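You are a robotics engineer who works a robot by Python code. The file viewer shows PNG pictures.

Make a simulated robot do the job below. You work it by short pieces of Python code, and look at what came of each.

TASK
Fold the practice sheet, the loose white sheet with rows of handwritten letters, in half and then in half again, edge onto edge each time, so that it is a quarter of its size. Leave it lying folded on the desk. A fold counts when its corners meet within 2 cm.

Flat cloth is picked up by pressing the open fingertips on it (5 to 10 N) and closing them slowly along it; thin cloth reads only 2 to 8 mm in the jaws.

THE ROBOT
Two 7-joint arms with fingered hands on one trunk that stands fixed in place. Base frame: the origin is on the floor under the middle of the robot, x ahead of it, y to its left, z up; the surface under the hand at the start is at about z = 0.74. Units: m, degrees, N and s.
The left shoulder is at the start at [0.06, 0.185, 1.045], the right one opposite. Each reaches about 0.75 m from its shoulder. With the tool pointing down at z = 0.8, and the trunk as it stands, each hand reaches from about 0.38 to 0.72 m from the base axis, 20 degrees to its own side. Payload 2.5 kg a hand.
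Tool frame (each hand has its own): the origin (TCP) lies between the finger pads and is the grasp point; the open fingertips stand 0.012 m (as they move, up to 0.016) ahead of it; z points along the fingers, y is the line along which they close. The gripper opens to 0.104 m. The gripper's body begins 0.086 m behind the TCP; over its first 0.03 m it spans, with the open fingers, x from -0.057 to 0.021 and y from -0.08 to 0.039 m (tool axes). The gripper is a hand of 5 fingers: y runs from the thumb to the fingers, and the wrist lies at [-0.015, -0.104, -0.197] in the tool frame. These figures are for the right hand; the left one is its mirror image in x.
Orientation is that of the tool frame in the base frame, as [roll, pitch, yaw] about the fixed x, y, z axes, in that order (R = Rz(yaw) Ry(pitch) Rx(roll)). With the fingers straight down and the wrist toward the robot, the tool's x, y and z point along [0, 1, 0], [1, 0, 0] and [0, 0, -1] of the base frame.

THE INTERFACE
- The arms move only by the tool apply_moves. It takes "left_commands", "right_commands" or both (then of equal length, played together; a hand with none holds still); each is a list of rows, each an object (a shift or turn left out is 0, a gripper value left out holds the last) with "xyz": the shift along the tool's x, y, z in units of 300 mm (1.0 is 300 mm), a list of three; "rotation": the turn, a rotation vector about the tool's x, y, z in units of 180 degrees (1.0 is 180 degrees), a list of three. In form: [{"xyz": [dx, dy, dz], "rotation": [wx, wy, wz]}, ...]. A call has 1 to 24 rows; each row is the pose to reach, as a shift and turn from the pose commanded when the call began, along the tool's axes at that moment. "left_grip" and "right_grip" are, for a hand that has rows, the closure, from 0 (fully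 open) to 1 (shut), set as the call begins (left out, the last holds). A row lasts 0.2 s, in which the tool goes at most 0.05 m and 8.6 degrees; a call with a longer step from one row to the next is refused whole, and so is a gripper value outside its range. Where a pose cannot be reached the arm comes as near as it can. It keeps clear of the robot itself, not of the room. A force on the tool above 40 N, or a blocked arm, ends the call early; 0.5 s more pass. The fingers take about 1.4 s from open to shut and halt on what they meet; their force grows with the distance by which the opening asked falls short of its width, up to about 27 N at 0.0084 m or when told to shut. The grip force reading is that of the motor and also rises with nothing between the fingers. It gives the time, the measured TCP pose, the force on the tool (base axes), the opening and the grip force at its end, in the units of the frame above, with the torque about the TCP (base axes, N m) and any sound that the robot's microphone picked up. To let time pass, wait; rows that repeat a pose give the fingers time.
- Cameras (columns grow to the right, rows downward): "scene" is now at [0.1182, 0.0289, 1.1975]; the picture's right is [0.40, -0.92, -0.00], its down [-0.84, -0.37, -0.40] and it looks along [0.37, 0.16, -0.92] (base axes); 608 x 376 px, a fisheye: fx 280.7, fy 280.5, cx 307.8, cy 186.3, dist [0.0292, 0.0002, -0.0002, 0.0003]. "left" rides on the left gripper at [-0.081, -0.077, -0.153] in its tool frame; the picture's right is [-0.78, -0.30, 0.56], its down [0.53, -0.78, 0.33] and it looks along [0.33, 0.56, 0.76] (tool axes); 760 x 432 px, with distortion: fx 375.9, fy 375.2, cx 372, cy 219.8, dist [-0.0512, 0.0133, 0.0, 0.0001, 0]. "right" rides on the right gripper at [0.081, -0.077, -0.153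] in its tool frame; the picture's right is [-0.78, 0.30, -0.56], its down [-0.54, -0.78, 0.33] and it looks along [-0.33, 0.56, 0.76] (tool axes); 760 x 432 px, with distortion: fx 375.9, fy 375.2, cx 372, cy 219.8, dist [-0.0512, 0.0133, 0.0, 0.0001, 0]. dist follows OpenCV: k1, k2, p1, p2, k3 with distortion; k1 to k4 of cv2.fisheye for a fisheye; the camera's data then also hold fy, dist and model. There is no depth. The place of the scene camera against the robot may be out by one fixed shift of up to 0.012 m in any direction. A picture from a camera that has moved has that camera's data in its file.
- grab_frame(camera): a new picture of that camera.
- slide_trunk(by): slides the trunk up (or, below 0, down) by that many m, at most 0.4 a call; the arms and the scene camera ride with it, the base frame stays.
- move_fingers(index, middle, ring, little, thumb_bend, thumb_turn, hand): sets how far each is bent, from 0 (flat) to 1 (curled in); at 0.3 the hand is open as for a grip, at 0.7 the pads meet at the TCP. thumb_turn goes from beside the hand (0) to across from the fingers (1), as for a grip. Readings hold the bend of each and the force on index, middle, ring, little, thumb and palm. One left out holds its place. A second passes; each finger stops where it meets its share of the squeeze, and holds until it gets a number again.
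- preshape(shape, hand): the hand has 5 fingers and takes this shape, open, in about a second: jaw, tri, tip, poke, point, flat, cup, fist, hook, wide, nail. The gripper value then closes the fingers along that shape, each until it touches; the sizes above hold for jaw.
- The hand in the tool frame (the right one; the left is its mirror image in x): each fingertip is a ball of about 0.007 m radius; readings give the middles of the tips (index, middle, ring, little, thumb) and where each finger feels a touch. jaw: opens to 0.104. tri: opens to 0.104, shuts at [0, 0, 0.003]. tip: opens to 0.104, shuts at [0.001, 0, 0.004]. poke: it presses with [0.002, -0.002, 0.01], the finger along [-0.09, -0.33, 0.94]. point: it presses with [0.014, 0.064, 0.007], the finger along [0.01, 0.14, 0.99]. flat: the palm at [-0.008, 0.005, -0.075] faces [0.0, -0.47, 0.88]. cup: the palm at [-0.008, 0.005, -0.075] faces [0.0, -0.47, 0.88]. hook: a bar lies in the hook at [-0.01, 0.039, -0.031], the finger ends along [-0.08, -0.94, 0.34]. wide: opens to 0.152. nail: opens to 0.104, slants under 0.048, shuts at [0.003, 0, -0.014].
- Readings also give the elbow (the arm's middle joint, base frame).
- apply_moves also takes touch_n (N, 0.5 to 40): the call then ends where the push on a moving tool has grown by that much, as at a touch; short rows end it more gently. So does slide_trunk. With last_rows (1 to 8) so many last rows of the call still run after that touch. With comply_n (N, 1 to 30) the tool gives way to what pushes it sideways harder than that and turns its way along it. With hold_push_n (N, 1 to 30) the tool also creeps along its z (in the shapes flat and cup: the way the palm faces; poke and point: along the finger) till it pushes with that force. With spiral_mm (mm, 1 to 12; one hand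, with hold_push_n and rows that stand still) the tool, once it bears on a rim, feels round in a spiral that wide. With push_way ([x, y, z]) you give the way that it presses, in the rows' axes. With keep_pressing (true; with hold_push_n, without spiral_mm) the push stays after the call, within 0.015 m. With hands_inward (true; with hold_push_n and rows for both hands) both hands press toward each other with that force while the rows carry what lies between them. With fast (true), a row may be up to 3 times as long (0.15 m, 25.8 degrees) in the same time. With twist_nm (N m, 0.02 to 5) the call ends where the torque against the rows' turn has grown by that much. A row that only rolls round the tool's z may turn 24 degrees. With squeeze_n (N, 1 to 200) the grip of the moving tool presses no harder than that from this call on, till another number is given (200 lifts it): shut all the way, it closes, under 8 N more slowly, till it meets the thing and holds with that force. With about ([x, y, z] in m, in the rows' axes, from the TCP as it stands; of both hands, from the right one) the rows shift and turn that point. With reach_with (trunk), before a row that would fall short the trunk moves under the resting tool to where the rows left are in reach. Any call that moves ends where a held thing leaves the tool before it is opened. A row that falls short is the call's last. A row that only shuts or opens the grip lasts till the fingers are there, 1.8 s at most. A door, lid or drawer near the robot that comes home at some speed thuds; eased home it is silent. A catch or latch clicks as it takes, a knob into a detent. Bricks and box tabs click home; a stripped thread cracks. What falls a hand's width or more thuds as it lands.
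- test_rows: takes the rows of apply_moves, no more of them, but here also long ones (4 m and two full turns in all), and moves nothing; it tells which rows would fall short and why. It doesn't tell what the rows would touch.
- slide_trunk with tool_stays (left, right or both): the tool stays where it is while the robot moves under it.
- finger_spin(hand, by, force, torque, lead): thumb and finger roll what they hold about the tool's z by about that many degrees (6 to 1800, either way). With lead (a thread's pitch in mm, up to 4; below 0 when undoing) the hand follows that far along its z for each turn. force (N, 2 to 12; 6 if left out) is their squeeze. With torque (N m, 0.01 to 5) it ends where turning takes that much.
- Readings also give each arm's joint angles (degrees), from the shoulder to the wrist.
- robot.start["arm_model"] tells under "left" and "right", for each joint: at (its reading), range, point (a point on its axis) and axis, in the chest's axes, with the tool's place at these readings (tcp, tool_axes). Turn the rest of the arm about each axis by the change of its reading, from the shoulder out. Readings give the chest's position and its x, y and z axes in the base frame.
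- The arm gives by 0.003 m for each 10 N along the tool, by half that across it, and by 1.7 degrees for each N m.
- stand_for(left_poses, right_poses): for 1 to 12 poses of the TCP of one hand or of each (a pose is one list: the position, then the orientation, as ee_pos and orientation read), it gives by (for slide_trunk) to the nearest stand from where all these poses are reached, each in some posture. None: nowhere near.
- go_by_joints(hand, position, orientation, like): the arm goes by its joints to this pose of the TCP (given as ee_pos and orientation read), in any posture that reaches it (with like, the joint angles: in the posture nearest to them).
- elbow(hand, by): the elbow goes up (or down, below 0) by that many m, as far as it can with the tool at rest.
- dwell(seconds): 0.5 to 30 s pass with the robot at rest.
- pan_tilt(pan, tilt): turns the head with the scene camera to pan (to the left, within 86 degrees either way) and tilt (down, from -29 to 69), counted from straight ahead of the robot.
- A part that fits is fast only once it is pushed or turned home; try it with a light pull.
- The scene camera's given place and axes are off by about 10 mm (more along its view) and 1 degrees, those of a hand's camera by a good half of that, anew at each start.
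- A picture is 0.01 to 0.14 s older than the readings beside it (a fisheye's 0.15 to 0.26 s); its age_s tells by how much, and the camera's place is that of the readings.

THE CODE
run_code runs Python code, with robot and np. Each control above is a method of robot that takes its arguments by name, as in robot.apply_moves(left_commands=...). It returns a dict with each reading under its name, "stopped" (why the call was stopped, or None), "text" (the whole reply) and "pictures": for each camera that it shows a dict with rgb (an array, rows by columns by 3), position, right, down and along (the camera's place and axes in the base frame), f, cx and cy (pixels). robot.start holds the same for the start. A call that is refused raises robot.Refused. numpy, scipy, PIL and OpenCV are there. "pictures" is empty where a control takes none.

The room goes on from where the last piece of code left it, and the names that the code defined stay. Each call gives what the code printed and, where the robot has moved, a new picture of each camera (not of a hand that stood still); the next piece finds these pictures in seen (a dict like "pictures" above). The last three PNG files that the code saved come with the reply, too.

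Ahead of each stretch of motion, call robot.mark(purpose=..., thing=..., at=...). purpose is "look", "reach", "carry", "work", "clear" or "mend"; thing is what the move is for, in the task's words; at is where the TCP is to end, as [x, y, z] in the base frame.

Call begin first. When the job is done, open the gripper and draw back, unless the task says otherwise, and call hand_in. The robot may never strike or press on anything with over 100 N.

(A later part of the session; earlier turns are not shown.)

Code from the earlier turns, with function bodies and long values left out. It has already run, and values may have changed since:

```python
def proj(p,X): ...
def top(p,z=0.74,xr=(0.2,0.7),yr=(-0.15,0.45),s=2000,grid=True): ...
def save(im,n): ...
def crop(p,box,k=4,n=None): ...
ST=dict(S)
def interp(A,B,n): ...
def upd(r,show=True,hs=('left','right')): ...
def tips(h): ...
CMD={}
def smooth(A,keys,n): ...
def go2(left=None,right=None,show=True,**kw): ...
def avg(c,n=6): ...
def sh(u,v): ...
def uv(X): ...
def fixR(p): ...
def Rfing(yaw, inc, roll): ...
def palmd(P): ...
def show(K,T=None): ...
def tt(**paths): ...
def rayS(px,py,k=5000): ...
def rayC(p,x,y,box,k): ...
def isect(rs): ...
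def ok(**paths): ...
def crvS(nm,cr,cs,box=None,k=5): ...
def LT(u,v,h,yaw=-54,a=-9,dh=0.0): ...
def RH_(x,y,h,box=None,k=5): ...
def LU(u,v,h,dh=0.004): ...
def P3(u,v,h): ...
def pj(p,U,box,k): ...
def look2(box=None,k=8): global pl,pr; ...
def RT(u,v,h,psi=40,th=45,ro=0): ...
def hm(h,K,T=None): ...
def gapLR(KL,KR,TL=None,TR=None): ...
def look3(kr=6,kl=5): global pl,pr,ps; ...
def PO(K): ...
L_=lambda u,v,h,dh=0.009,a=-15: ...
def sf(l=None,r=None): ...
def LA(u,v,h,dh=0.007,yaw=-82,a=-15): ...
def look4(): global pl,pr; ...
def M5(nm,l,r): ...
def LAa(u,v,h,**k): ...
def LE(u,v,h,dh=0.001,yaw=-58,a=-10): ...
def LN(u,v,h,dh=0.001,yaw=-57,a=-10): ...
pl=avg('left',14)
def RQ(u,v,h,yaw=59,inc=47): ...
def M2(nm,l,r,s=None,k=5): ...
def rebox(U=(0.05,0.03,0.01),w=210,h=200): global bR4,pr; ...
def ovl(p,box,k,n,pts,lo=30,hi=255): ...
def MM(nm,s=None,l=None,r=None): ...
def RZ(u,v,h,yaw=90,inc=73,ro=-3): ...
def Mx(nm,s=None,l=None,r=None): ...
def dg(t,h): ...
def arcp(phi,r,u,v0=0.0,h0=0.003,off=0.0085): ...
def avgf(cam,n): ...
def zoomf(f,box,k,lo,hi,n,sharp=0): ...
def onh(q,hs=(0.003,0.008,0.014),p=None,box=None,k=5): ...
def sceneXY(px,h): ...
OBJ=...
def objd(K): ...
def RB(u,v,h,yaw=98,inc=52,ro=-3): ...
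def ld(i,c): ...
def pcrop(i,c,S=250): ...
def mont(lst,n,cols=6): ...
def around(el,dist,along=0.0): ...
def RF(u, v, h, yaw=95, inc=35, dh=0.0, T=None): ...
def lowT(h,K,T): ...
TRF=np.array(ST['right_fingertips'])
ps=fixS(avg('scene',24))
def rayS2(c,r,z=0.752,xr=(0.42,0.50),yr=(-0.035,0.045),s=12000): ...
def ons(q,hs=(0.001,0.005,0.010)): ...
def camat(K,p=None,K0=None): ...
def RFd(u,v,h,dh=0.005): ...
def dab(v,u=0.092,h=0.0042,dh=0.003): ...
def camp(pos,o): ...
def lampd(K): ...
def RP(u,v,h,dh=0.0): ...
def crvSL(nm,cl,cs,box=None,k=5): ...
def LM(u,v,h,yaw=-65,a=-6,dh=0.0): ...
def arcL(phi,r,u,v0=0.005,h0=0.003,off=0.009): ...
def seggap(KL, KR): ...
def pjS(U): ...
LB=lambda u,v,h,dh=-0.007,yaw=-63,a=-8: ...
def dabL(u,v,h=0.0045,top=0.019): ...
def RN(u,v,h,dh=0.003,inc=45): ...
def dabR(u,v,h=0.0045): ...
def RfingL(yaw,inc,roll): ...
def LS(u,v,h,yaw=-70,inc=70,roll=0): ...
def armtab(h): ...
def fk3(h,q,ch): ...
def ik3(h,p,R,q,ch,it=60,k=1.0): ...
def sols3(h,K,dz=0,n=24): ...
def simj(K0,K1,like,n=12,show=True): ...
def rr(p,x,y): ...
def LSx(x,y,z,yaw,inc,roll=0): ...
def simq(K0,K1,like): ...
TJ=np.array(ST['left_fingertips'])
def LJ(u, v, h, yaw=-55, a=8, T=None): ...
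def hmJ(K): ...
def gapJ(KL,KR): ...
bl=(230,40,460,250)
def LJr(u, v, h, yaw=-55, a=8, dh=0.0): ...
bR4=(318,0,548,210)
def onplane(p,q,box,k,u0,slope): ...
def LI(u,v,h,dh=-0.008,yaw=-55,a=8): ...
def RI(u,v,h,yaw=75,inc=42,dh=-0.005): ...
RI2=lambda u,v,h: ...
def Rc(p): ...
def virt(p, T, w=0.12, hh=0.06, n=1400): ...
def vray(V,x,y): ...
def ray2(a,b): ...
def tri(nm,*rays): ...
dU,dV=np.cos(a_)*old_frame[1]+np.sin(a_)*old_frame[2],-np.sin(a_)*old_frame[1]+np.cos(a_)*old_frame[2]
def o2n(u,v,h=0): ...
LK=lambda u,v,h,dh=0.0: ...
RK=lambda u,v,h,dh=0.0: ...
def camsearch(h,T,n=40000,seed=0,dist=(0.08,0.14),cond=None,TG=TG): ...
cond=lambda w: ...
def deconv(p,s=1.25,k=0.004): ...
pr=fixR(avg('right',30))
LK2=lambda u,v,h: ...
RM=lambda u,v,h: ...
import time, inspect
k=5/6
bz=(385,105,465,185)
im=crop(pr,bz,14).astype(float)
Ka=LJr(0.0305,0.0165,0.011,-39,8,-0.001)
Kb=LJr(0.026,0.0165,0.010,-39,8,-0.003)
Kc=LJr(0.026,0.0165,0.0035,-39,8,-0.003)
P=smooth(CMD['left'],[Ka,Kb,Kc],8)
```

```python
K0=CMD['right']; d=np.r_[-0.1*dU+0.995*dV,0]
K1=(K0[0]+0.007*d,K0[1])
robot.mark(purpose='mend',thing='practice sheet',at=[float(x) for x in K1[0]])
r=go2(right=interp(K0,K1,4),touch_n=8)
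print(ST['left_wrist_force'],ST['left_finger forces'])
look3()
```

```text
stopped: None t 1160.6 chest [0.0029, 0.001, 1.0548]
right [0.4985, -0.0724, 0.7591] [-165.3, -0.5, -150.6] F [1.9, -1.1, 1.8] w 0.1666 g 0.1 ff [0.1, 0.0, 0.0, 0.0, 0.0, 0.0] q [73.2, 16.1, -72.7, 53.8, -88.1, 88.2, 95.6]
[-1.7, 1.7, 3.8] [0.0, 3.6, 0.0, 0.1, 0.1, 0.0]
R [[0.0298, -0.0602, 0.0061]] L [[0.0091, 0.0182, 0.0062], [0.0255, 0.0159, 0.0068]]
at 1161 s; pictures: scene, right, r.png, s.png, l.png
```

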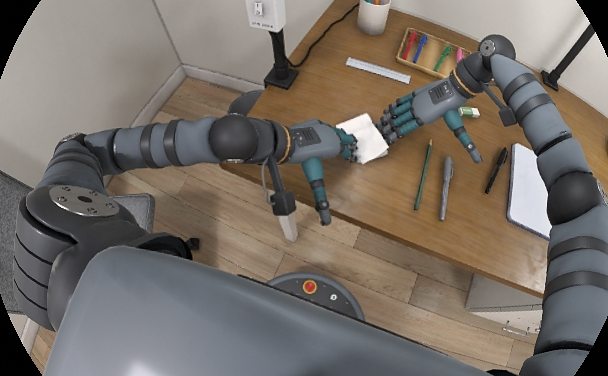

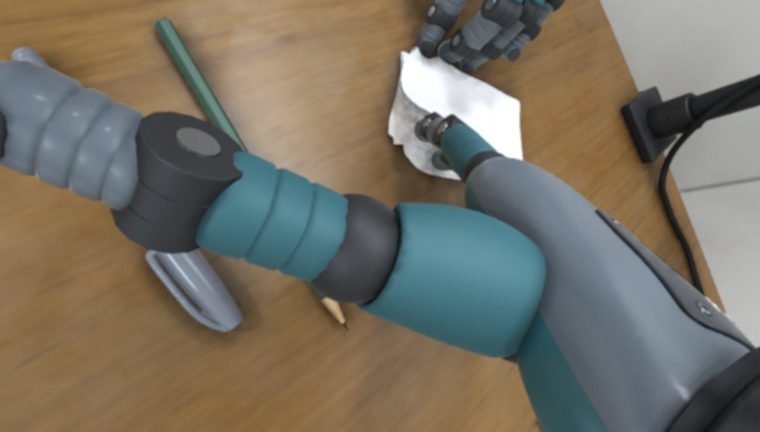

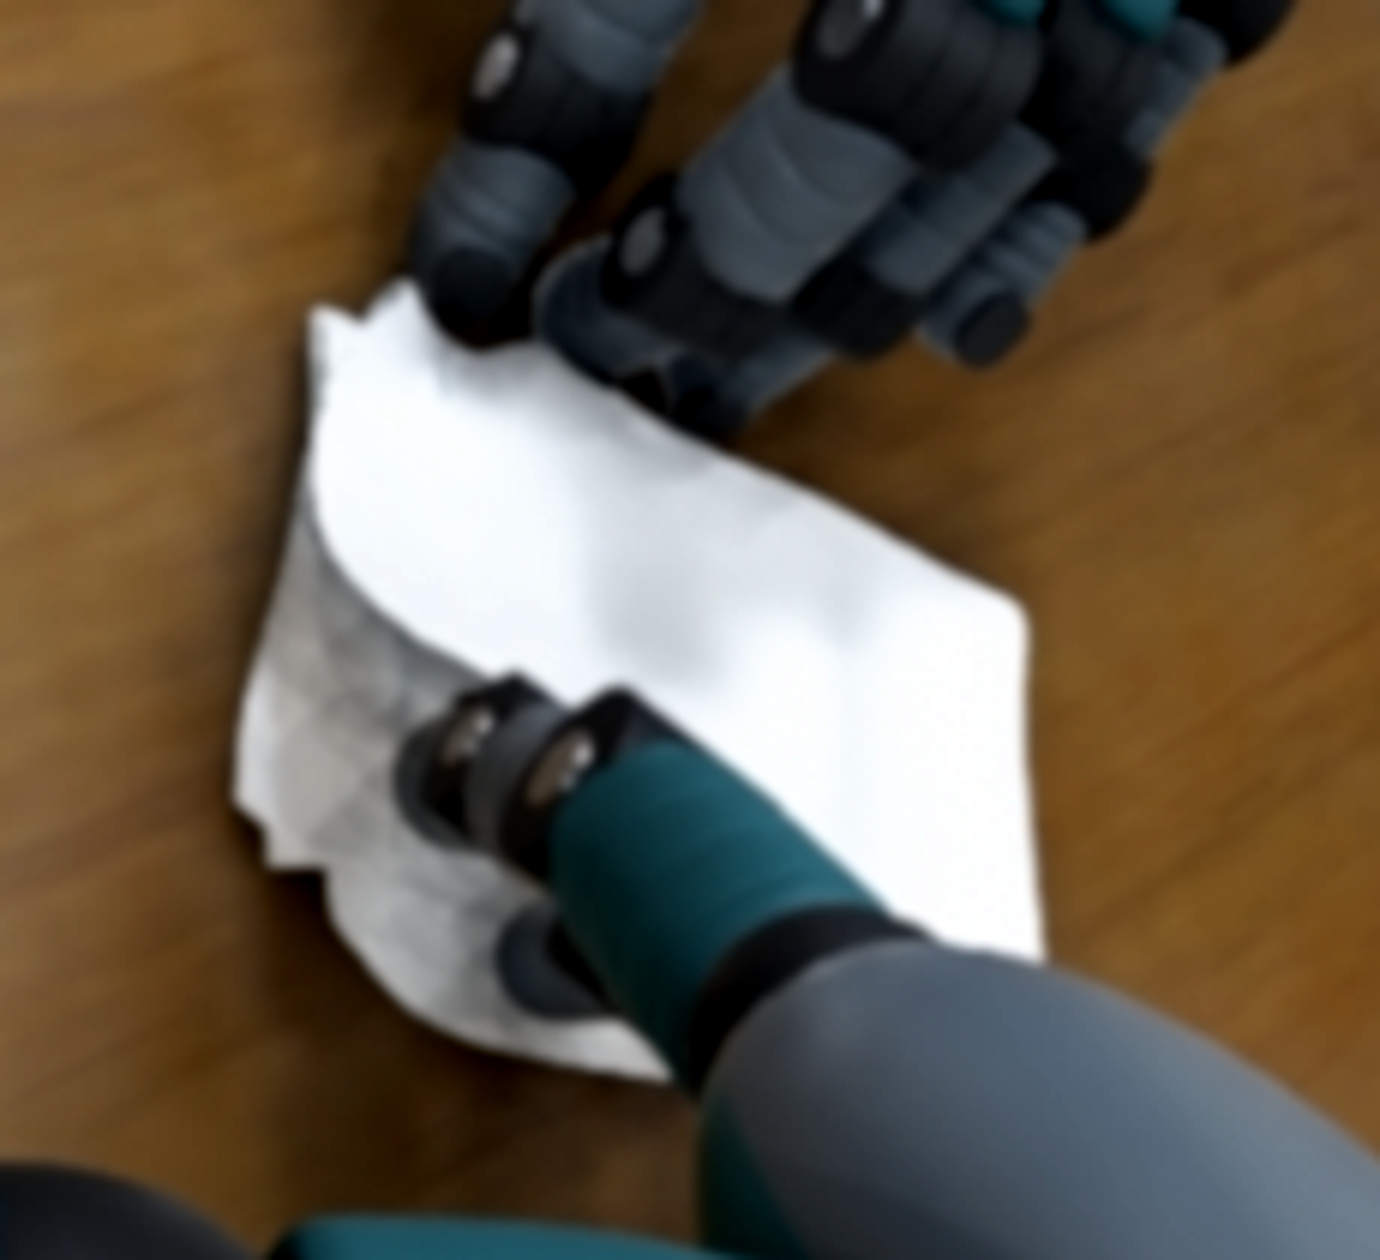

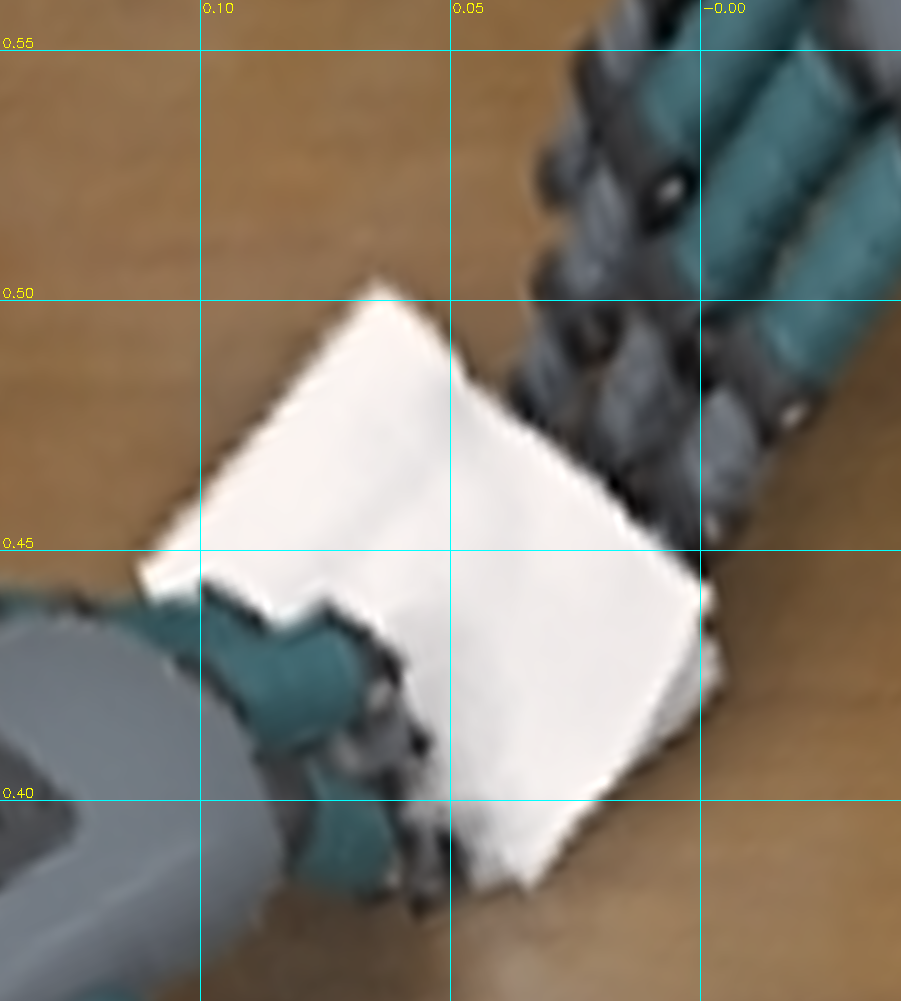

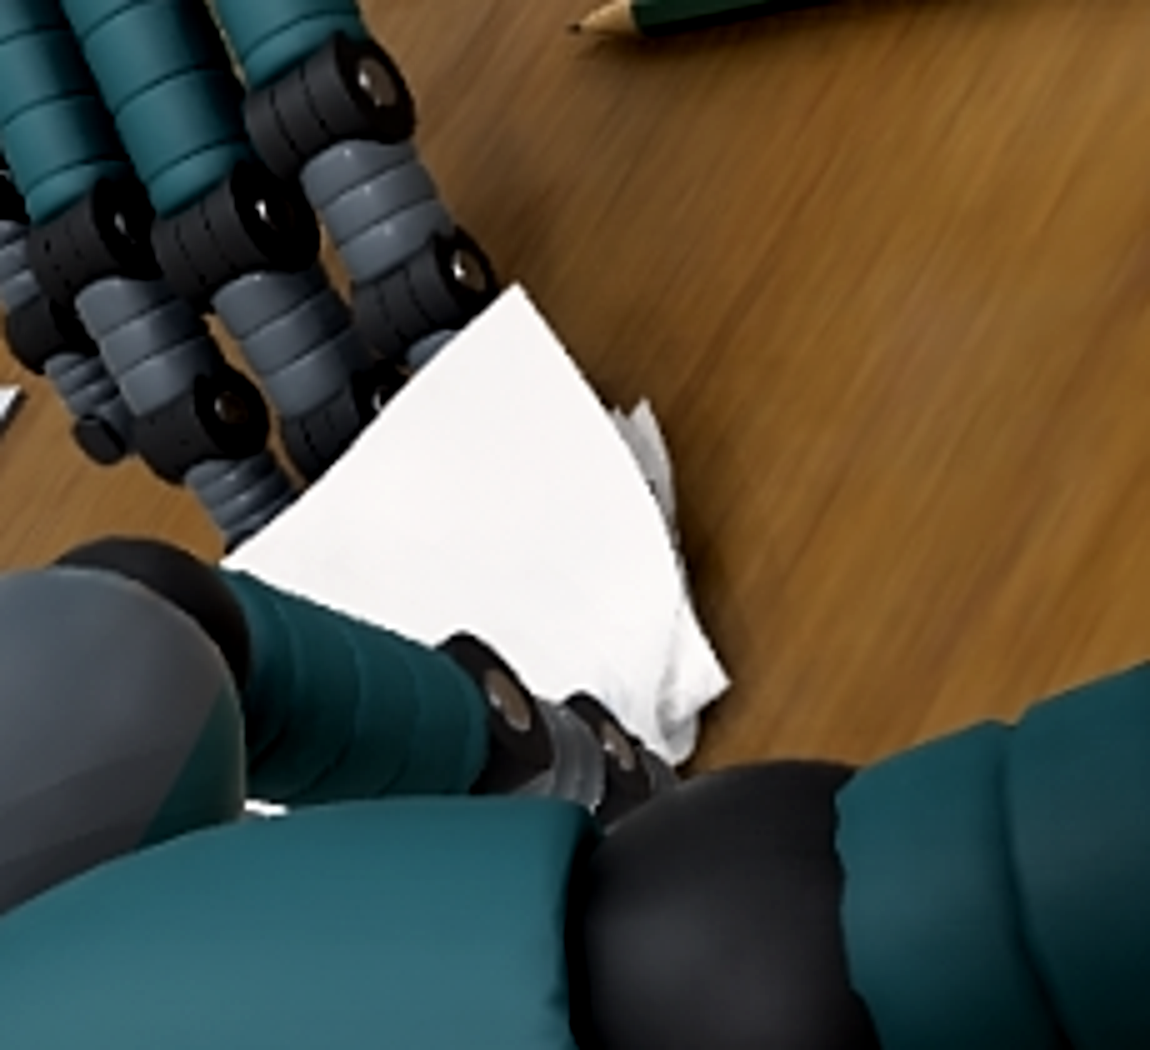

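```python
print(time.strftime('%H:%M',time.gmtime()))
camR=np.array([0.081,-0.077,-0.153])
def camof(K): return np.ravel(uv(K[0]+K[1]@camR))
def inview(K,U):
    p=dict(pr); R=K[1]; p['position']=K[0]+R@camR; p['right']=R@np.array([-0.78,0.30,-0.56]); p['down']=R@np.array([-0.54,-0.78,0.33]); p['along']=R@np.array([-0.33,0.56,0.76])
    return np.round(proj(p,np.array([P3(*U)]))[0])
for (u,v,h,yaw,inc,dh) in [(0.06,-0.10,0.02,121,55,0.008),(0.09,-0.10,0.015,107,42,0),(0.11,-0.10,0.012,107,30,0),(0.12,-0.10,0.012,115,25,0),(0.12,-0.09,0.012,115,20,-0.004),(0.13,-0.09,0.012,100,20,-0.004)]:
    K=RF(u,v,h,yaw,inc,dh)
    print((u,v,h,yaw,inc,dh),'cam',camof(K).round(3),'CL px',inview(K,(0.10,-0.056,0.008)),'LL px',inview(K,(-0.007,-0.055,0.003)),'objd',np.round(objd(K),3), 'thumb h',np.round(np.ravel(uv(K[0]+K[1]@TRF[4])),3))
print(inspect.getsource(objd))
```

```text
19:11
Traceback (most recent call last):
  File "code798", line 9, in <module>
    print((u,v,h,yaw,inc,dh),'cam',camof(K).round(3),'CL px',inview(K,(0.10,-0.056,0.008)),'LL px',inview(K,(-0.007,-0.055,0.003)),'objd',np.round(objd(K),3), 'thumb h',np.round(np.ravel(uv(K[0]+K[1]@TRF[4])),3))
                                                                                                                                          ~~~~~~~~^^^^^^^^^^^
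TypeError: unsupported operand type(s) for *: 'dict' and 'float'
at 1161 s; pictures: none, as the robot has not moved
```

```python
for (u,v,h,yaw,inc,dh) in [(0.06,-0.10,0.02,121,55,0.008),(0.09,-0.10,0.015,107,42,0),(0.11,-0.10,0.012,107,30,0),(0.12,-0.10,0.012,115,25,0),(0.12,-0.09,0.012,115,20,-0.004),(0.13,-0.09,0.012,100,20,-0.004),(0.13,-0.09,0.012,125,30,-0.006)]:
    K=RF(u,v,h,yaw,inc,dh)
    print((u,v,h,yaw,inc,dh),'cam',camof(K).round(3),'CL px',inview(K,(0.10,-0.056,0.008)),'LL px',inview(K,(-0.007,-0.055,0.003)),'objd',objd(K), 'thumb',np.round(np.ravel(uv(K[0]+K[1]@TRF[4])),3))
```

```text
(0.06, -0.1, 0.02, 121, 55, 0.008) cam [-0.073 -0.198  0.201] CL px [487. 113.] LL px [351.  56.] objd {'eraser': 0.129, 'ball2': 0.212, 'tray1': 0.128, 'tray2': 0.108, 'tray3': 0.136} thumb [-0.093 -0.176  0.131]
(0.09, -0.1, 0.015, 107, 42, 0) cam [-0.087 -0.217  0.136] CL px [451. 100.] LL px [329.  -1.] objd {'eraser': 0.094, 'ball2': 0.183, 'tray1': 0.111, 'tray2': 0.092, 'tray3': 0.106} thumb [-0.086 -0.19   0.065]
(0.11, -0.1, 0.012, 107, 30, 0) cam [-0.08  -0.225  0.103] CL px [420.  90.] LL px [277.  -2.] objd {'eraser': 0.055, 'ball2': 0.146, 'tray1': 0.091, 'tray2': 0.067, 'tray3': 0.063} thumb [-0.075 -0.181  0.04 ]
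(0.12, -0.1, 0.012, 115, 25, 0) cam [-0.054 -0.254  0.089] CL px [410.  89.] LL px [263. -16.] objd {'eraser': 0.041, 'ball2': 0.102, 'tray1': 0.072, 'tray2': 0.04, 'tray3': 0.034} thumb [-0.054 -0.204  0.031]
(0.12, -0.09, 0.012, 115, 20, -0.004) cam [-0.055 -0.255  0.058] CL px [417.  97.] LL px [289. -42.] objd {'eraser': 0.028, 'ball2': 0.093, 'tray1': 0.074, 'tray2': 0.036, 'tray3': 0.025} thumb [-0.049 -0.204  0.002]
(0.13, -0.09, 0.012, 100, 20, -0.004) cam [-0.081 -0.205  0.058] CL px [404.  88.] LL px [260. -36.] objd {'eraser': 0.03, 'ball2': 0.141, 'tray1': 0.087, 'tray2': 0.063, 'tray3': 0.054} thumb [-0.062 -0.156  0.002]
(0.13, -0.09, 0.012, 125, 30, -0.006) cam [-0.002 -0.285  0.078] CL px [433.  81.] LL px [ 349. -108.] objd {'eraser': 0.022, 'ball2': 0.115, 'tray1': 0.063, 'tray2': 0.044, 'tray3': 0.057} thumb [ 0.001 -0.248  0.012]
at 1161 s; pictures: none, as the robot has not moved
```

```python
Ka=RF(0.031,-0.064,0.014,121,55,0.008); Kb=RF(0.038,-0.090,0.020,119,52,0.006); Kc=RF(0.100,-0.100,0.016,110,36,0.0)
P=smooth(CMD['right'],[Ka,Kb,Kc],14); ok(right=P); print(objd(Kc))
robot.mark(purpose='mend',thing='practice sheet',at=[float(x) for x in Kc[0]])
r=go2(right=P,touch_n=8)
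rebox((0.05,-0.03,0.015),230,170); look3()
```

```text
Traceback (most recent call last):
  File "code800", line 2, in <module>
    P=smooth(CMD['right'],[Ka,Kb,Kc],14); ok(right=P); print(objd(Kc))
                                          ~~^^^^^^^^^
  File "code460", line 3, in ok
    if not t.startswith('every row'): raise RuntimeError(t)
                                      ^^^^^^^^^^^^^^^^^^^^^
RuntimeError: right hand would fall short: row 7, 8, 9, 10, 11, 12, 13, 14 (row 7: the arm is stretched; short by 0.006 m and 1.0 degrees; no clear posture reaches the last pose from here; it does with the tool tur
at 1161 s; pictures: scene
```

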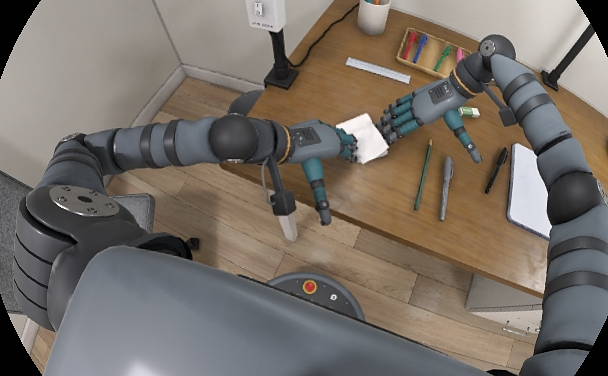

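```python
def reach(K,h='right'):
    t=tt(**{h:[K]}); return 'ok' if t.startswith('every') else t[25:110]
for (u,v,h) in [(0.10,-0.10,0.016),(0.08,-0.09,0.016),(0.105,-0.06,0.012)]:
    for yaw,inc in [(110,36),(100,36),(95,42),(90,36),(80,36),(70,36)]:
        K=RF(u,v,h,yaw,inc,0.0)
        print((u,v,h,yaw,inc),reach(K),camof(K).round(3),inview(K,(0.10,-0.056,0.008)),min(objd(K).values()))
```

```text
(0.1, -0.1, 0.016, 110, 36) rt: row 1 (row 1: joint 4 at its end (1 is at the shoulder); short by 0.042 m and 9.0 [-0.078 -0.231  0.123] [434.  97.] 0.077
(0.1, -0.1, 0.016, 100, 36) rt: row 1 (row 1: the arm is stretched; short by 0.003 m and 1.0 degrees; the last po [-0.098 -0.198  0.123] [428.  93.] 0.082
(0.1, -0.1, 0.016, 95, 42) ok [-0.098 -0.178  0.137] [433.  87.] 0.099
(0.1, -0.1, 0.016, 90, 36) ok [-0.111 -0.162  0.123] [421.  89.] 0.092
(0.1, -0.1, 0.016, 80, 36) ok [-0.119 -0.124  0.123] [415.  88.] 0.105
(0.1, -0.1, 0.016, 70, 36) ok [-0.12  -0.086  0.123] [409.  88.] 0.116
(0.08, -0.09, 0.016, 110, 36) rt: row 1 (row 1: the arm is stretched; short by 0.02 m and 6.0 degrees; no clear pos [-0.098 -0.221  0.123] [451. 123.] 0.08
(0.08, -0.09, 0.016, 100, 36) ok [-0.118 -0.188  0.123] [446. 115.] 0.087
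(0.08, -0.09, 0.016, 95, 42) ok [-0.118 -0.168  0.137] [451. 110.] 0.111
(0.08, -0.09, 0.016, 90, 36) ok [-0.131 -0.152  0.123] [441. 109.] 0.1
(0.08, -0.09, 0.016, 80, 36) ok [-0.139 -0.114  0.123] [435. 103.] 0.113
(0.08, -0.09, 0.016, 70, 36) ok [-0.14  -0.076  0.123] [429.  99.] 0.122
(0.105, -0.06, 0.012, 110, 36) rt: row 1 (row 1: the arm is stretched; short by 0.02 m and 5.0 degrees; the last pos [-0.073 -0.191  0.119] [438. 142.] 0.091
(0.105, -0.06, 0.012, 100, 36) ok [-0.093 -0.158  0.119] [437. 142.] 0.098
(0.105, -0.06, 0.012, 95, 42) ok [-0.093 -0.138  0.133] [438. 142.] 0.123
(0.105, -0.06, 0.012, 90, 36) ok [-0.106 -0.122  0.119] [437. 144.] 0.112
(0.105, -0.06, 0.012, 80, 36) ok [-0.114 -0.084  0.119] [437. 145.] 0.131
(0.105, -0.06, 0.012, 70, 36) ok [-0.115 -0.046  0.119] [437. 146.] 0.148
at 1161 s; pictures: scene
```

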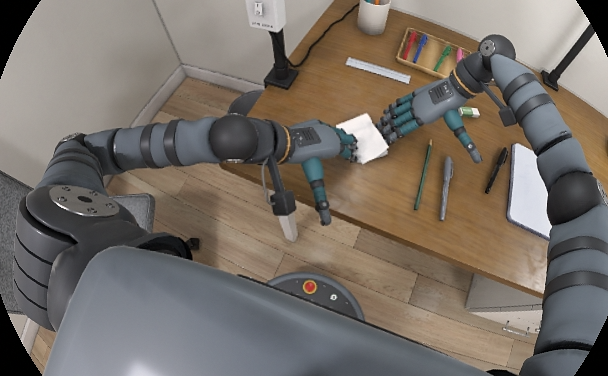

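```python
Ka=RF(0.031,-0.064,0.014,121,55,0.008); Kb=RF(0.038,-0.090,0.020,114,52,0.006); Kc=RF(0.095,-0.098,0.016,97,33,0.0)
P=smooth(CMD['right'],[Ka,Kb,Kc],14); ok(right=P); print(objd(Kc))
robot.mark(purpose='mend',thing='practice sheet',at=[float(x) for x in Kc[0]])
r=go2(right=P,touch_n=8)
rebox((0.05,-0.03,0.015),230,170); look3()
```

```text
{'eraser': 0.075, 'ball2': 0.188, 'tray1': 0.112, 'tray2': 0.091, 'tray3': 0.099}
stopped: None t 1166.4 chest [0.0032, 0.001, 1.0548]
right [0.5514, -0.057, 0.7262] [175.5, 11.0, -165.6] F [-0.2, 0.3, 0.0] w 0.1666 g 0.0 ff [0.1, 0.0, 0.0, 0.0, 0.0, 0.0] q [67.3, 12.5, -61.4, 31.0, -78.0, 75.6, 77.7]
(266, 0, 496, 170)
R [[0.092, -0.104, 0.0092]] L [[0.0107, 0.0159, 0.0091], [0.0279, 0.0147, 0.0074]]
at 1166 s; pictures: scene, right, r.png, s.png, l.png
```

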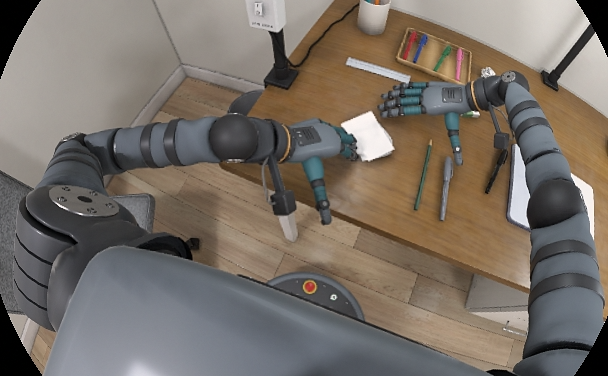

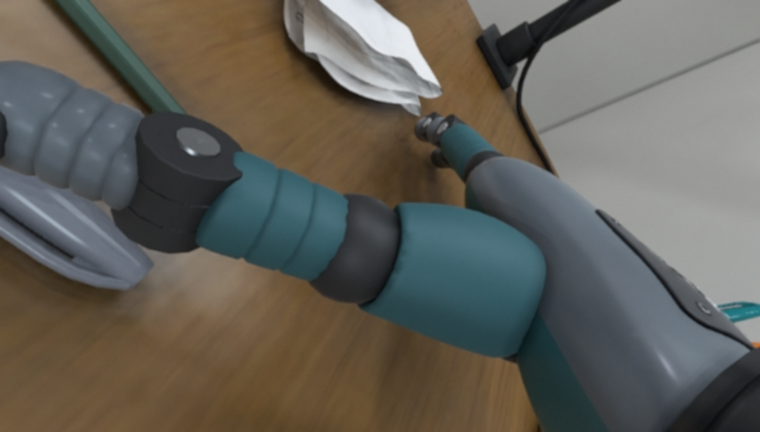

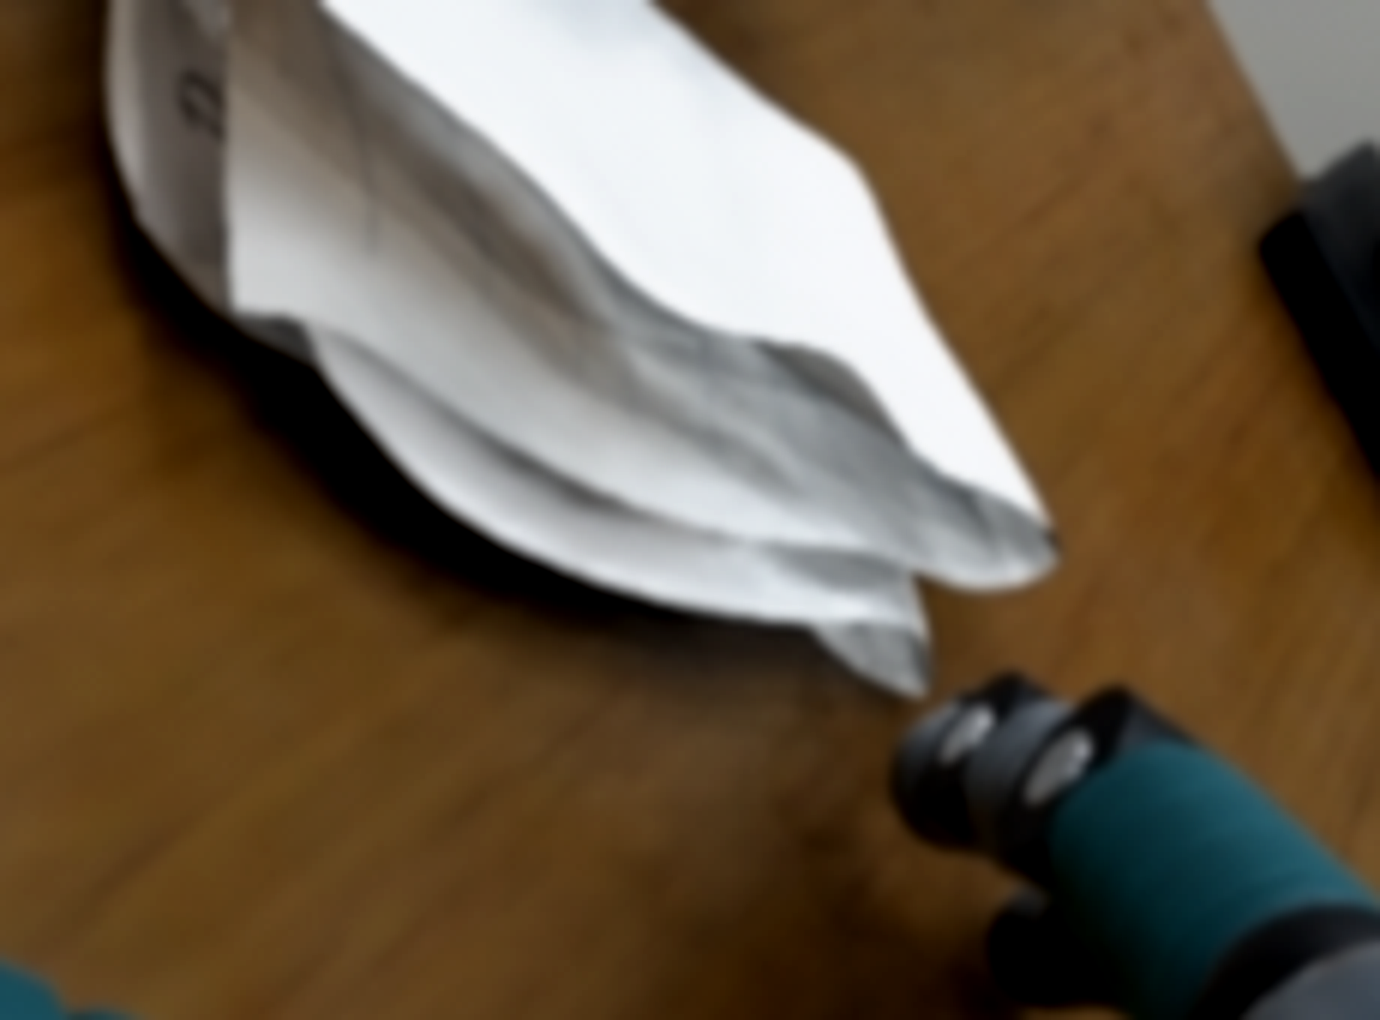

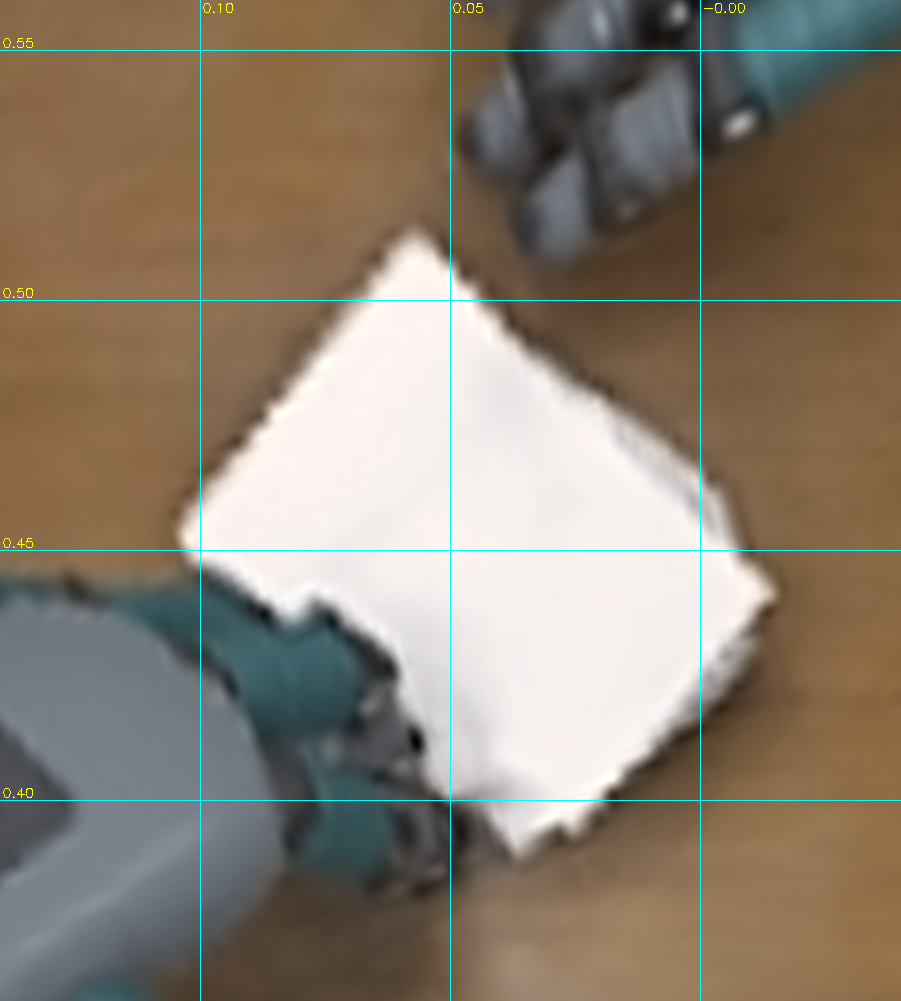

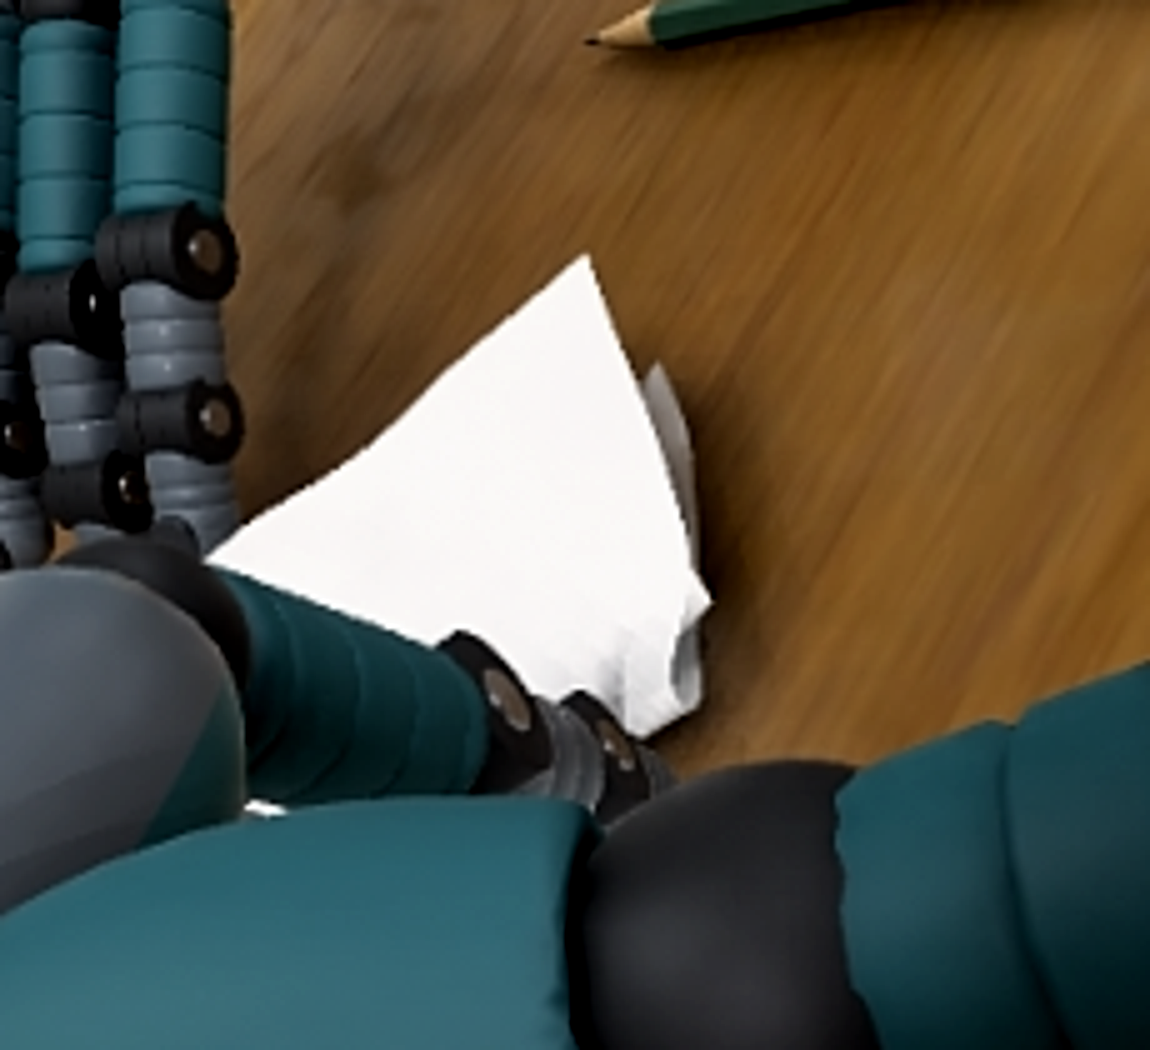

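```python
pr=fixR(avg('right',14))
im,VV=virt(pr,P3(0.05,-0.06,0.012),w=0.13,hh=0.075,n=1560)
save(np.clip((im-30)/(255-30)*255,0,255).astype(np.uint8),'v.png')
print(np.ravel(uv(pr['position'])))
show(CMD['right'],TRF); print(uv(tips('right')).round(4))
```

```text
[-0.1104 -0.189   0.114 ]
[[0.0703, -0.0929, 0.016], [0.095, -0.098, 0.016], [0.1056, -0.1182, 0.0229], [0.1069, -0.1463, 0.0388], [-0.0996, -0.148, 0.0499]]
[[ 0.0687 -0.0931  0.0154]
 [ 0.092  -0.104   0.0092]
 [ 0.1053 -0.1184  0.0227]
 [ 0.1067 -0.1463  0.039 ]
 [-0.0997 -0.1498  0.049 ]]
at 1166 s; pictures: v.png
```

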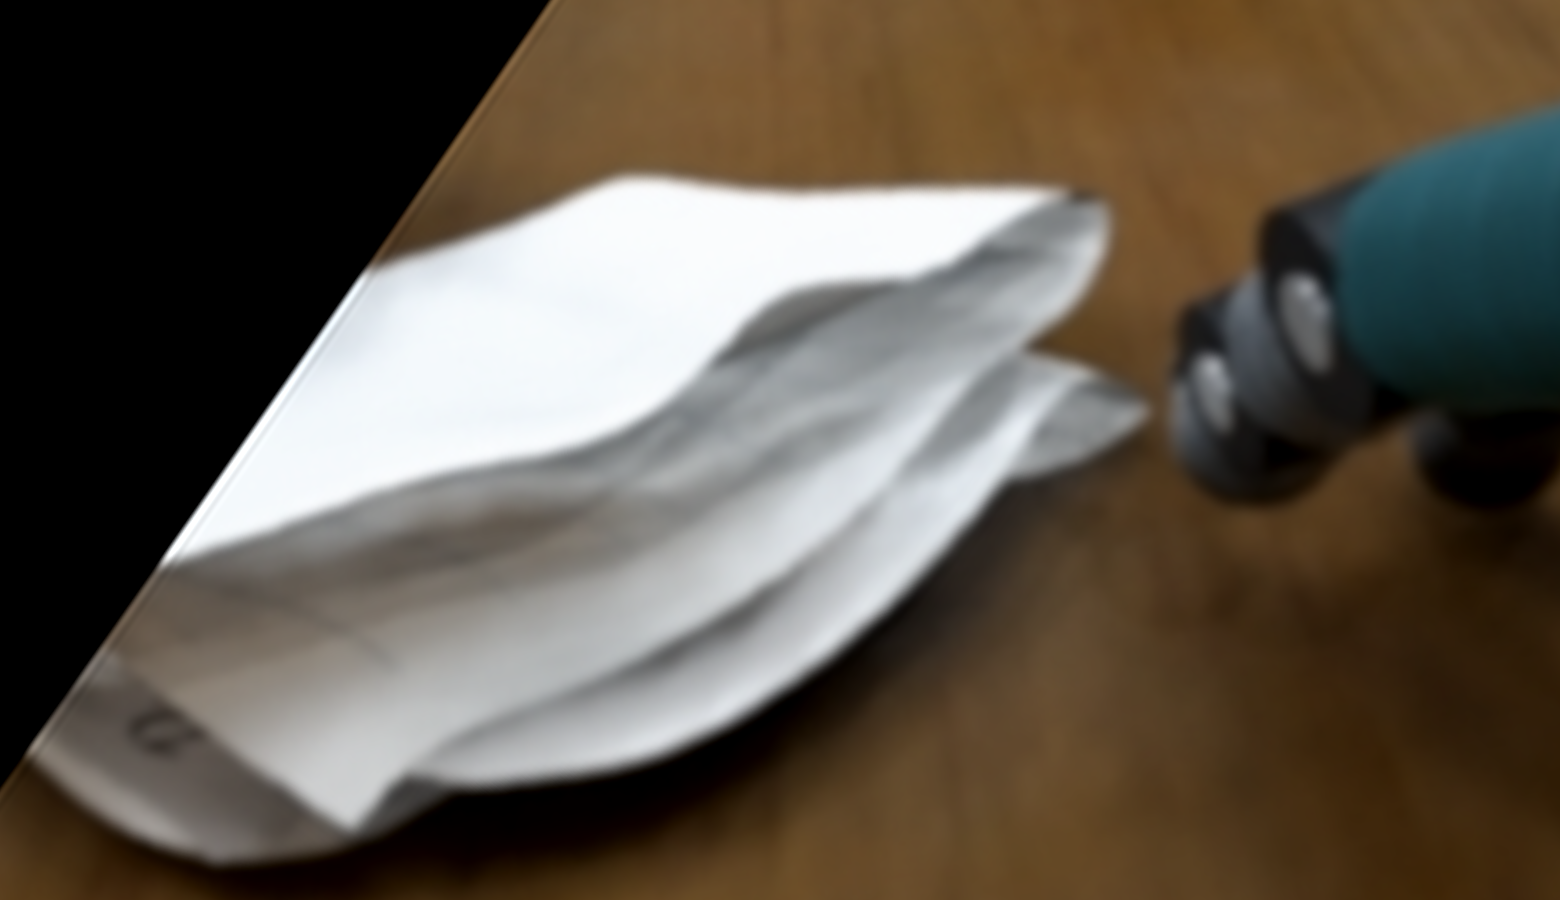

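```python
print({k:v for k,v in ST.items() if 'bend' in k})
def T3(nm,v=None,l=None,s=None):
    rs=[]
    if v: rs.append(vray(VV,*v))
    if l: rs.append(rayC(pl,*l,bl,5))
    if s: rs.append(rayS(*s))
    X,e=isect(rs); U=np.ravel(uv(X))*1000; print(nm,U.round(1).tolist(),np.round(np.array(e)*1000,1).tolist()); return U
def onv(q,hs=(0.001,0.005,0.010,0.015)):
    o,d=vray(VV,*q); return [(np.ravel(uv(o+d*(0.74+h-o[2])/d[2]))*1000).round().astype(int).tolist() for h in hs]
T3('LL',v=(215,862),l=(658,360))
T3('LR',l=(587,254),s=(778,592))
T3('CR',v=(1100,198),s=(413,228))
T3('ULb',v=(660,765),s=(718,492))
for nm,q in dict(LL=(215,862),UR=(355,830),UL1=(440,795),UL2=(560,785),UL3=(660,765),UL4=(860,635),A=(1148,408),B=(1085,376)).items(): print(nm,onv(q))
for nm,q in dict(a=(718,492),b=(735,540),c=(610,398),d=(755,650),e=(720,700)).items(): print(nm,ons(q))
im=top(ps,0.745,(0.41,0.50),(-0.03,0.04),14000); save(im,'s.png')
```

```text
{'left_bend': [0.3, 0.3, 0.3, 0.3, 0.0, 0.05], 'right_bend': [0.0, 0.05, 0.0, 0.0, 0.0, 0.04]}
LL [-12.5, -62.6, 7.2] [1.7, 1.7]
LR [-17.9, -52.4, 31.9] [1.8, 1.8]
CR [83.3, -67.5, 24.7] [2.1, 2.1]
ULb [13.6, -77.0, 5.0] [1.3, 1.3]
LL [[-9, -56, 1], [-13, -61, 5], [-17, -67, 10], [-22, -73, 15]]
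UR [[0, -61, 1], [-4, -66, 5], [-9, -71, 10], [-14, -77, 15]]
UL1 [[7, -63, 1], [3, -67, 5], [-2, -73, 10], [-8, -78, 15]]
UL2 [[13, -69, 1], [9, -73, 5], [4, -78, 10], [-2, -83, 15]]
UL3 [[20, -73, 1], [15, -77, 5], [10, -82, 10], [4, -87, 15]]
UL4 [[45, -72, 1], [39, -77, 5], [33, -82, 10], [26, -87, 15]]
A [[96, -68, 1], [89, -72, 5], [80, -78, 10], [71, -83, 15]]
B [[99, -59, 1], [91, -64, 5], [82, -70, 10], [73, -75, 15]]
a [[14, -79, 1], [12, -76, 5], [10, -73, 10]]
b [[5, -73, 1], [4, -71, 5], [2, -68, 10]]
c [[43, -79, 1], [41, -77, 5], [38, -74, 10]]
d [[-12, -59, 1], [-14, -56, 5], [-15, -54, 10]]
e [[-13, -46, 1], [-15, -44, 5], [-16, -42, 10]]
at 1166 s; pictures: s.png
```

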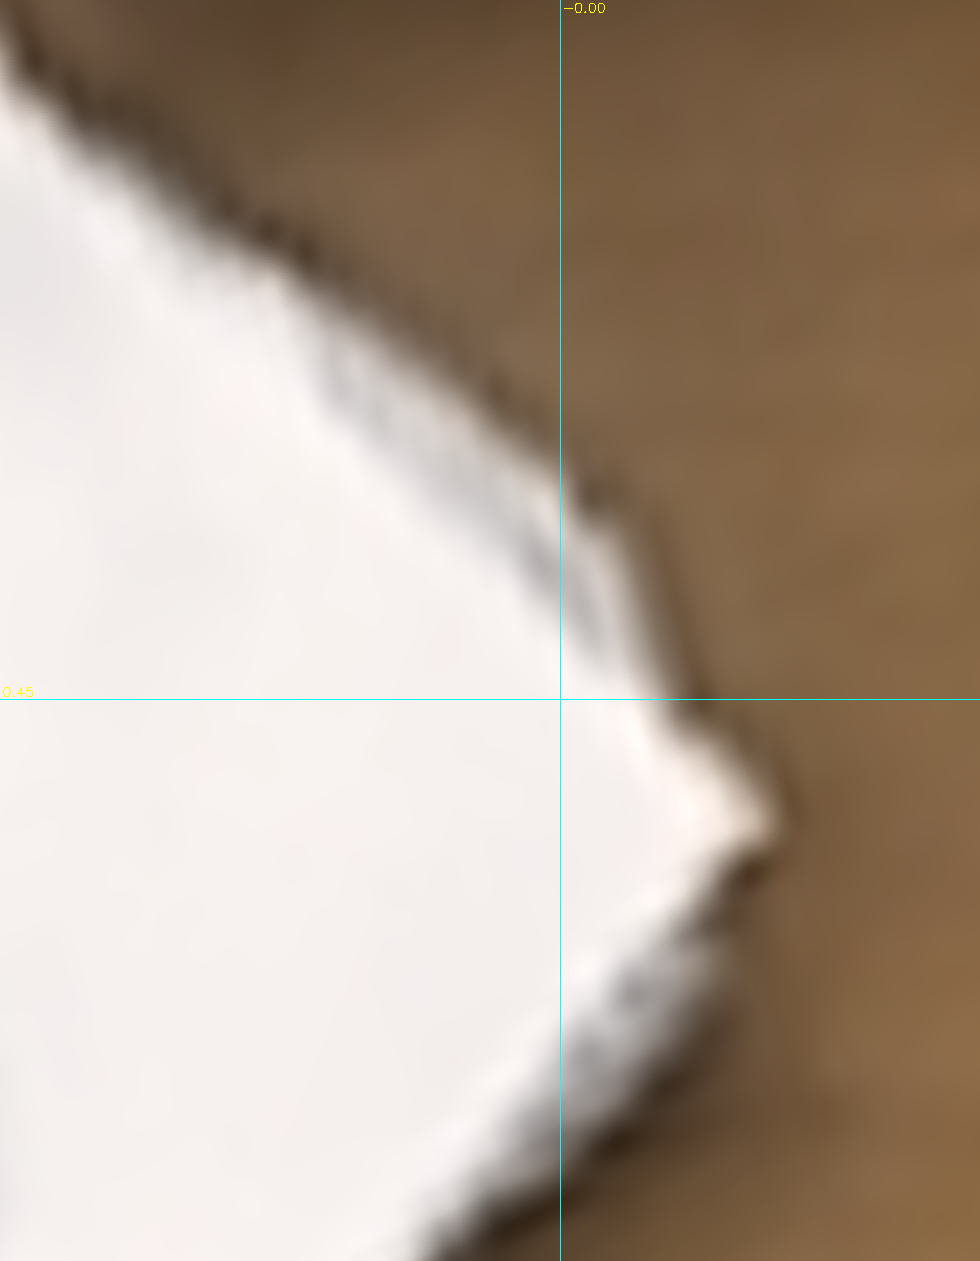

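```python
print(OBJ)
Ut=(0.008,-0.072,0.004)
res=[]
for yaw in (85,95,105,115):
  for inc in (10,15,20,25):
    for ro in range(-30,31,5):
      for h in (0.012,0.02,0.03,0.04):
        for (u,v) in ((0.03,-0.11),(0.045,-0.11),(0.04,-0.125)):
            R=Rfing(yaw,inc,ro); K=(np.r_[sh(u,v),0.74+h]-R@TRF[1],R)
            A,ra=hm('right',K); z=A[:,2]-0.74-ra
            over=(A[:,1]<-0.065)&(A[:,0]<0.53)&(A[:,0]>0.28)
            if z.min()<0.004 or (over.any() and z[over].min()<0.022): continue
            c=camof(K); el=np.degrees(np.arctan2(c[2]-0.004,np.hypot(c[0]-Ut[0],c[1]-Ut[1])))
            q=inview(K,Ut)
            if q[1]>25 and q[0]<405 and min(objd(K).values())>0.015: res.append((round(el,1),yaw,inc,ro,h,u,v,q.tolist(),c.round(3).tolist()))
res.sort(); [print(x) for x in res[:12]]
```

```text
{'eraser': (array([ 0.6252, -0.1621,  0.748 ]), 0.025, 0.012), 'ball2': (array([ 0.7871, -0.2024,  0.76  ]), 0.024, 0.045), 'tray1': (array([0.705 , 0.0382, 0.76  ]), 0.01, 0.025), 'tray2': (array([ 0.6884, -0.0462,  0.76  ]), 0.01, 0.025), 'tray3': (array([ 0.6776, -0.1305,  0.76  ]), 0.01, 0.025)}
(np.float64(16.2), 115, 10, 5, 0.04, 0.03, -0.11, [367.0, 148.0], [-0.15, -0.272, 0.078])
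(np.float64(16.3), 115, 15, 0, 0.03, 0.04, -0.125, [361.0, 109.0], [-0.138, -0.285, 0.08])
(np.float64(16.5), 105, 10, 5, 0.04, 0.04, -0.125, [342.0, 132.0], [-0.165, -0.253, 0.078])
(np.float64(16.6), 115, 15, -5, 0.04, 0.04, -0.125, [354.0, 112.0], [-0.138, -0.288, 0.082])
(np.float64(16.7), 105, 10, 5, 0.04, 0.03, -0.11, [362.0, 149.0], [-0.175, -0.238, 0.078])
(np.float64(16.9), 105, 15, 0, 0.03, 0.04, -0.125, [354.0, 109.0], [-0.164, -0.252, 0.08])
(np.float64(17.0), 115, 15, -5, 0.04, 0.03, -0.11, [369.0, 132.0], [-0.148, -0.273, 0.082])
(np.float64(17.1), 95, 10, 5, 0.04, 0.04, -0.125, [336.0, 134.0], [-0.184, -0.216, 0.078])
(np.float64(17.2), 95, 10, 5, 0.04, 0.03, -0.11, [359.0, 151.0], [-0.194, -0.201, 0.078])
(np.float64(17.2), 115, 15, 0, 0.03, 0.045, -0.11, [362.0, 119.0], [-0.133, -0.27, 0.08])
(np.float64(17.3), 105, 15, -5, 0.04, 0.04, -0.125, [347.0, 112.0], [-0.164, -0.254, 0.082])
(np.float64(17.4), 105, 10, 5, 0.04, 0.045, -0.11, [347.0, 143.0], [-0.16, -0.238, 0.078])
at 1166 s; pictures: none, as the robot has not moved
```

```python
R=Rfing(100,16,0); Kv=(np.r_[sh(0.036,-0.115),0.74+0.028]-R@TRF[1],R)
A,ra=hm('right',Kv); z=A[:,2]-0.74-ra; print(z.min(),objd(Kv)); show(Kv,TRF)
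P=smooth(CMD['right'],[Kv],9); ok(right=P)
robot.mark(purpose='look',thing='practice sheet',at=[float(x) for x in Kv[0]])
upd(robot.preshape(shape='flat',hand='right'),False)
r=go2(right=P,touch_n=8)
print(uv(tips('right')).round(4),ST['right_bend'])
pr=fixR(avg('right',20))
im,VV=virt(pr,P3(0.010,-0.068,0.008),w=0.08,hh=0.05,n=1440)
save(np.clip((im-10)/(255-10)*255,0,255).astype(np.uint8),'v.png')
save((np.clip(im/255,0,1)**0.45*255).astype(np.uint8),'w.png')
```

```text
0.010970562866137854 {'eraser': 0.039, 'ball2': 0.18, 'tray1': 0.15, 'tray2': 0.114, 'tray3': 0.092}
[[0.0115, -0.1091, 0.0287], [0.036, -0.115, 0.028], [0.0457, -0.1368, 0.0279], [0.0452, -0.1687, 0.0332], [-0.1615, -0.1646, 0.0342]]
Traceback (most recent call last):
  File "code806", line 3, in <module>
    P=smooth(CMD['right'],[Kv],9); ok(right=P)
                                   ~~^^^^^^^^^
  File "code460", line 3, in ok
    if not t.startswith('every row'): raise RuntimeError(t)
                                      ^^^^^^^^^^^^^^^^^^^^^
RuntimeError: right hand would fall short: row 6, 7, 8, 9 (row 6: joint 4 at its end (1 is at the shoulder); short by 0.008 m and 3.0 degrees; the last pose is in reach with the trunk moved by -0.05 m; with reach_w
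at 1166 s; pictures: scene
```

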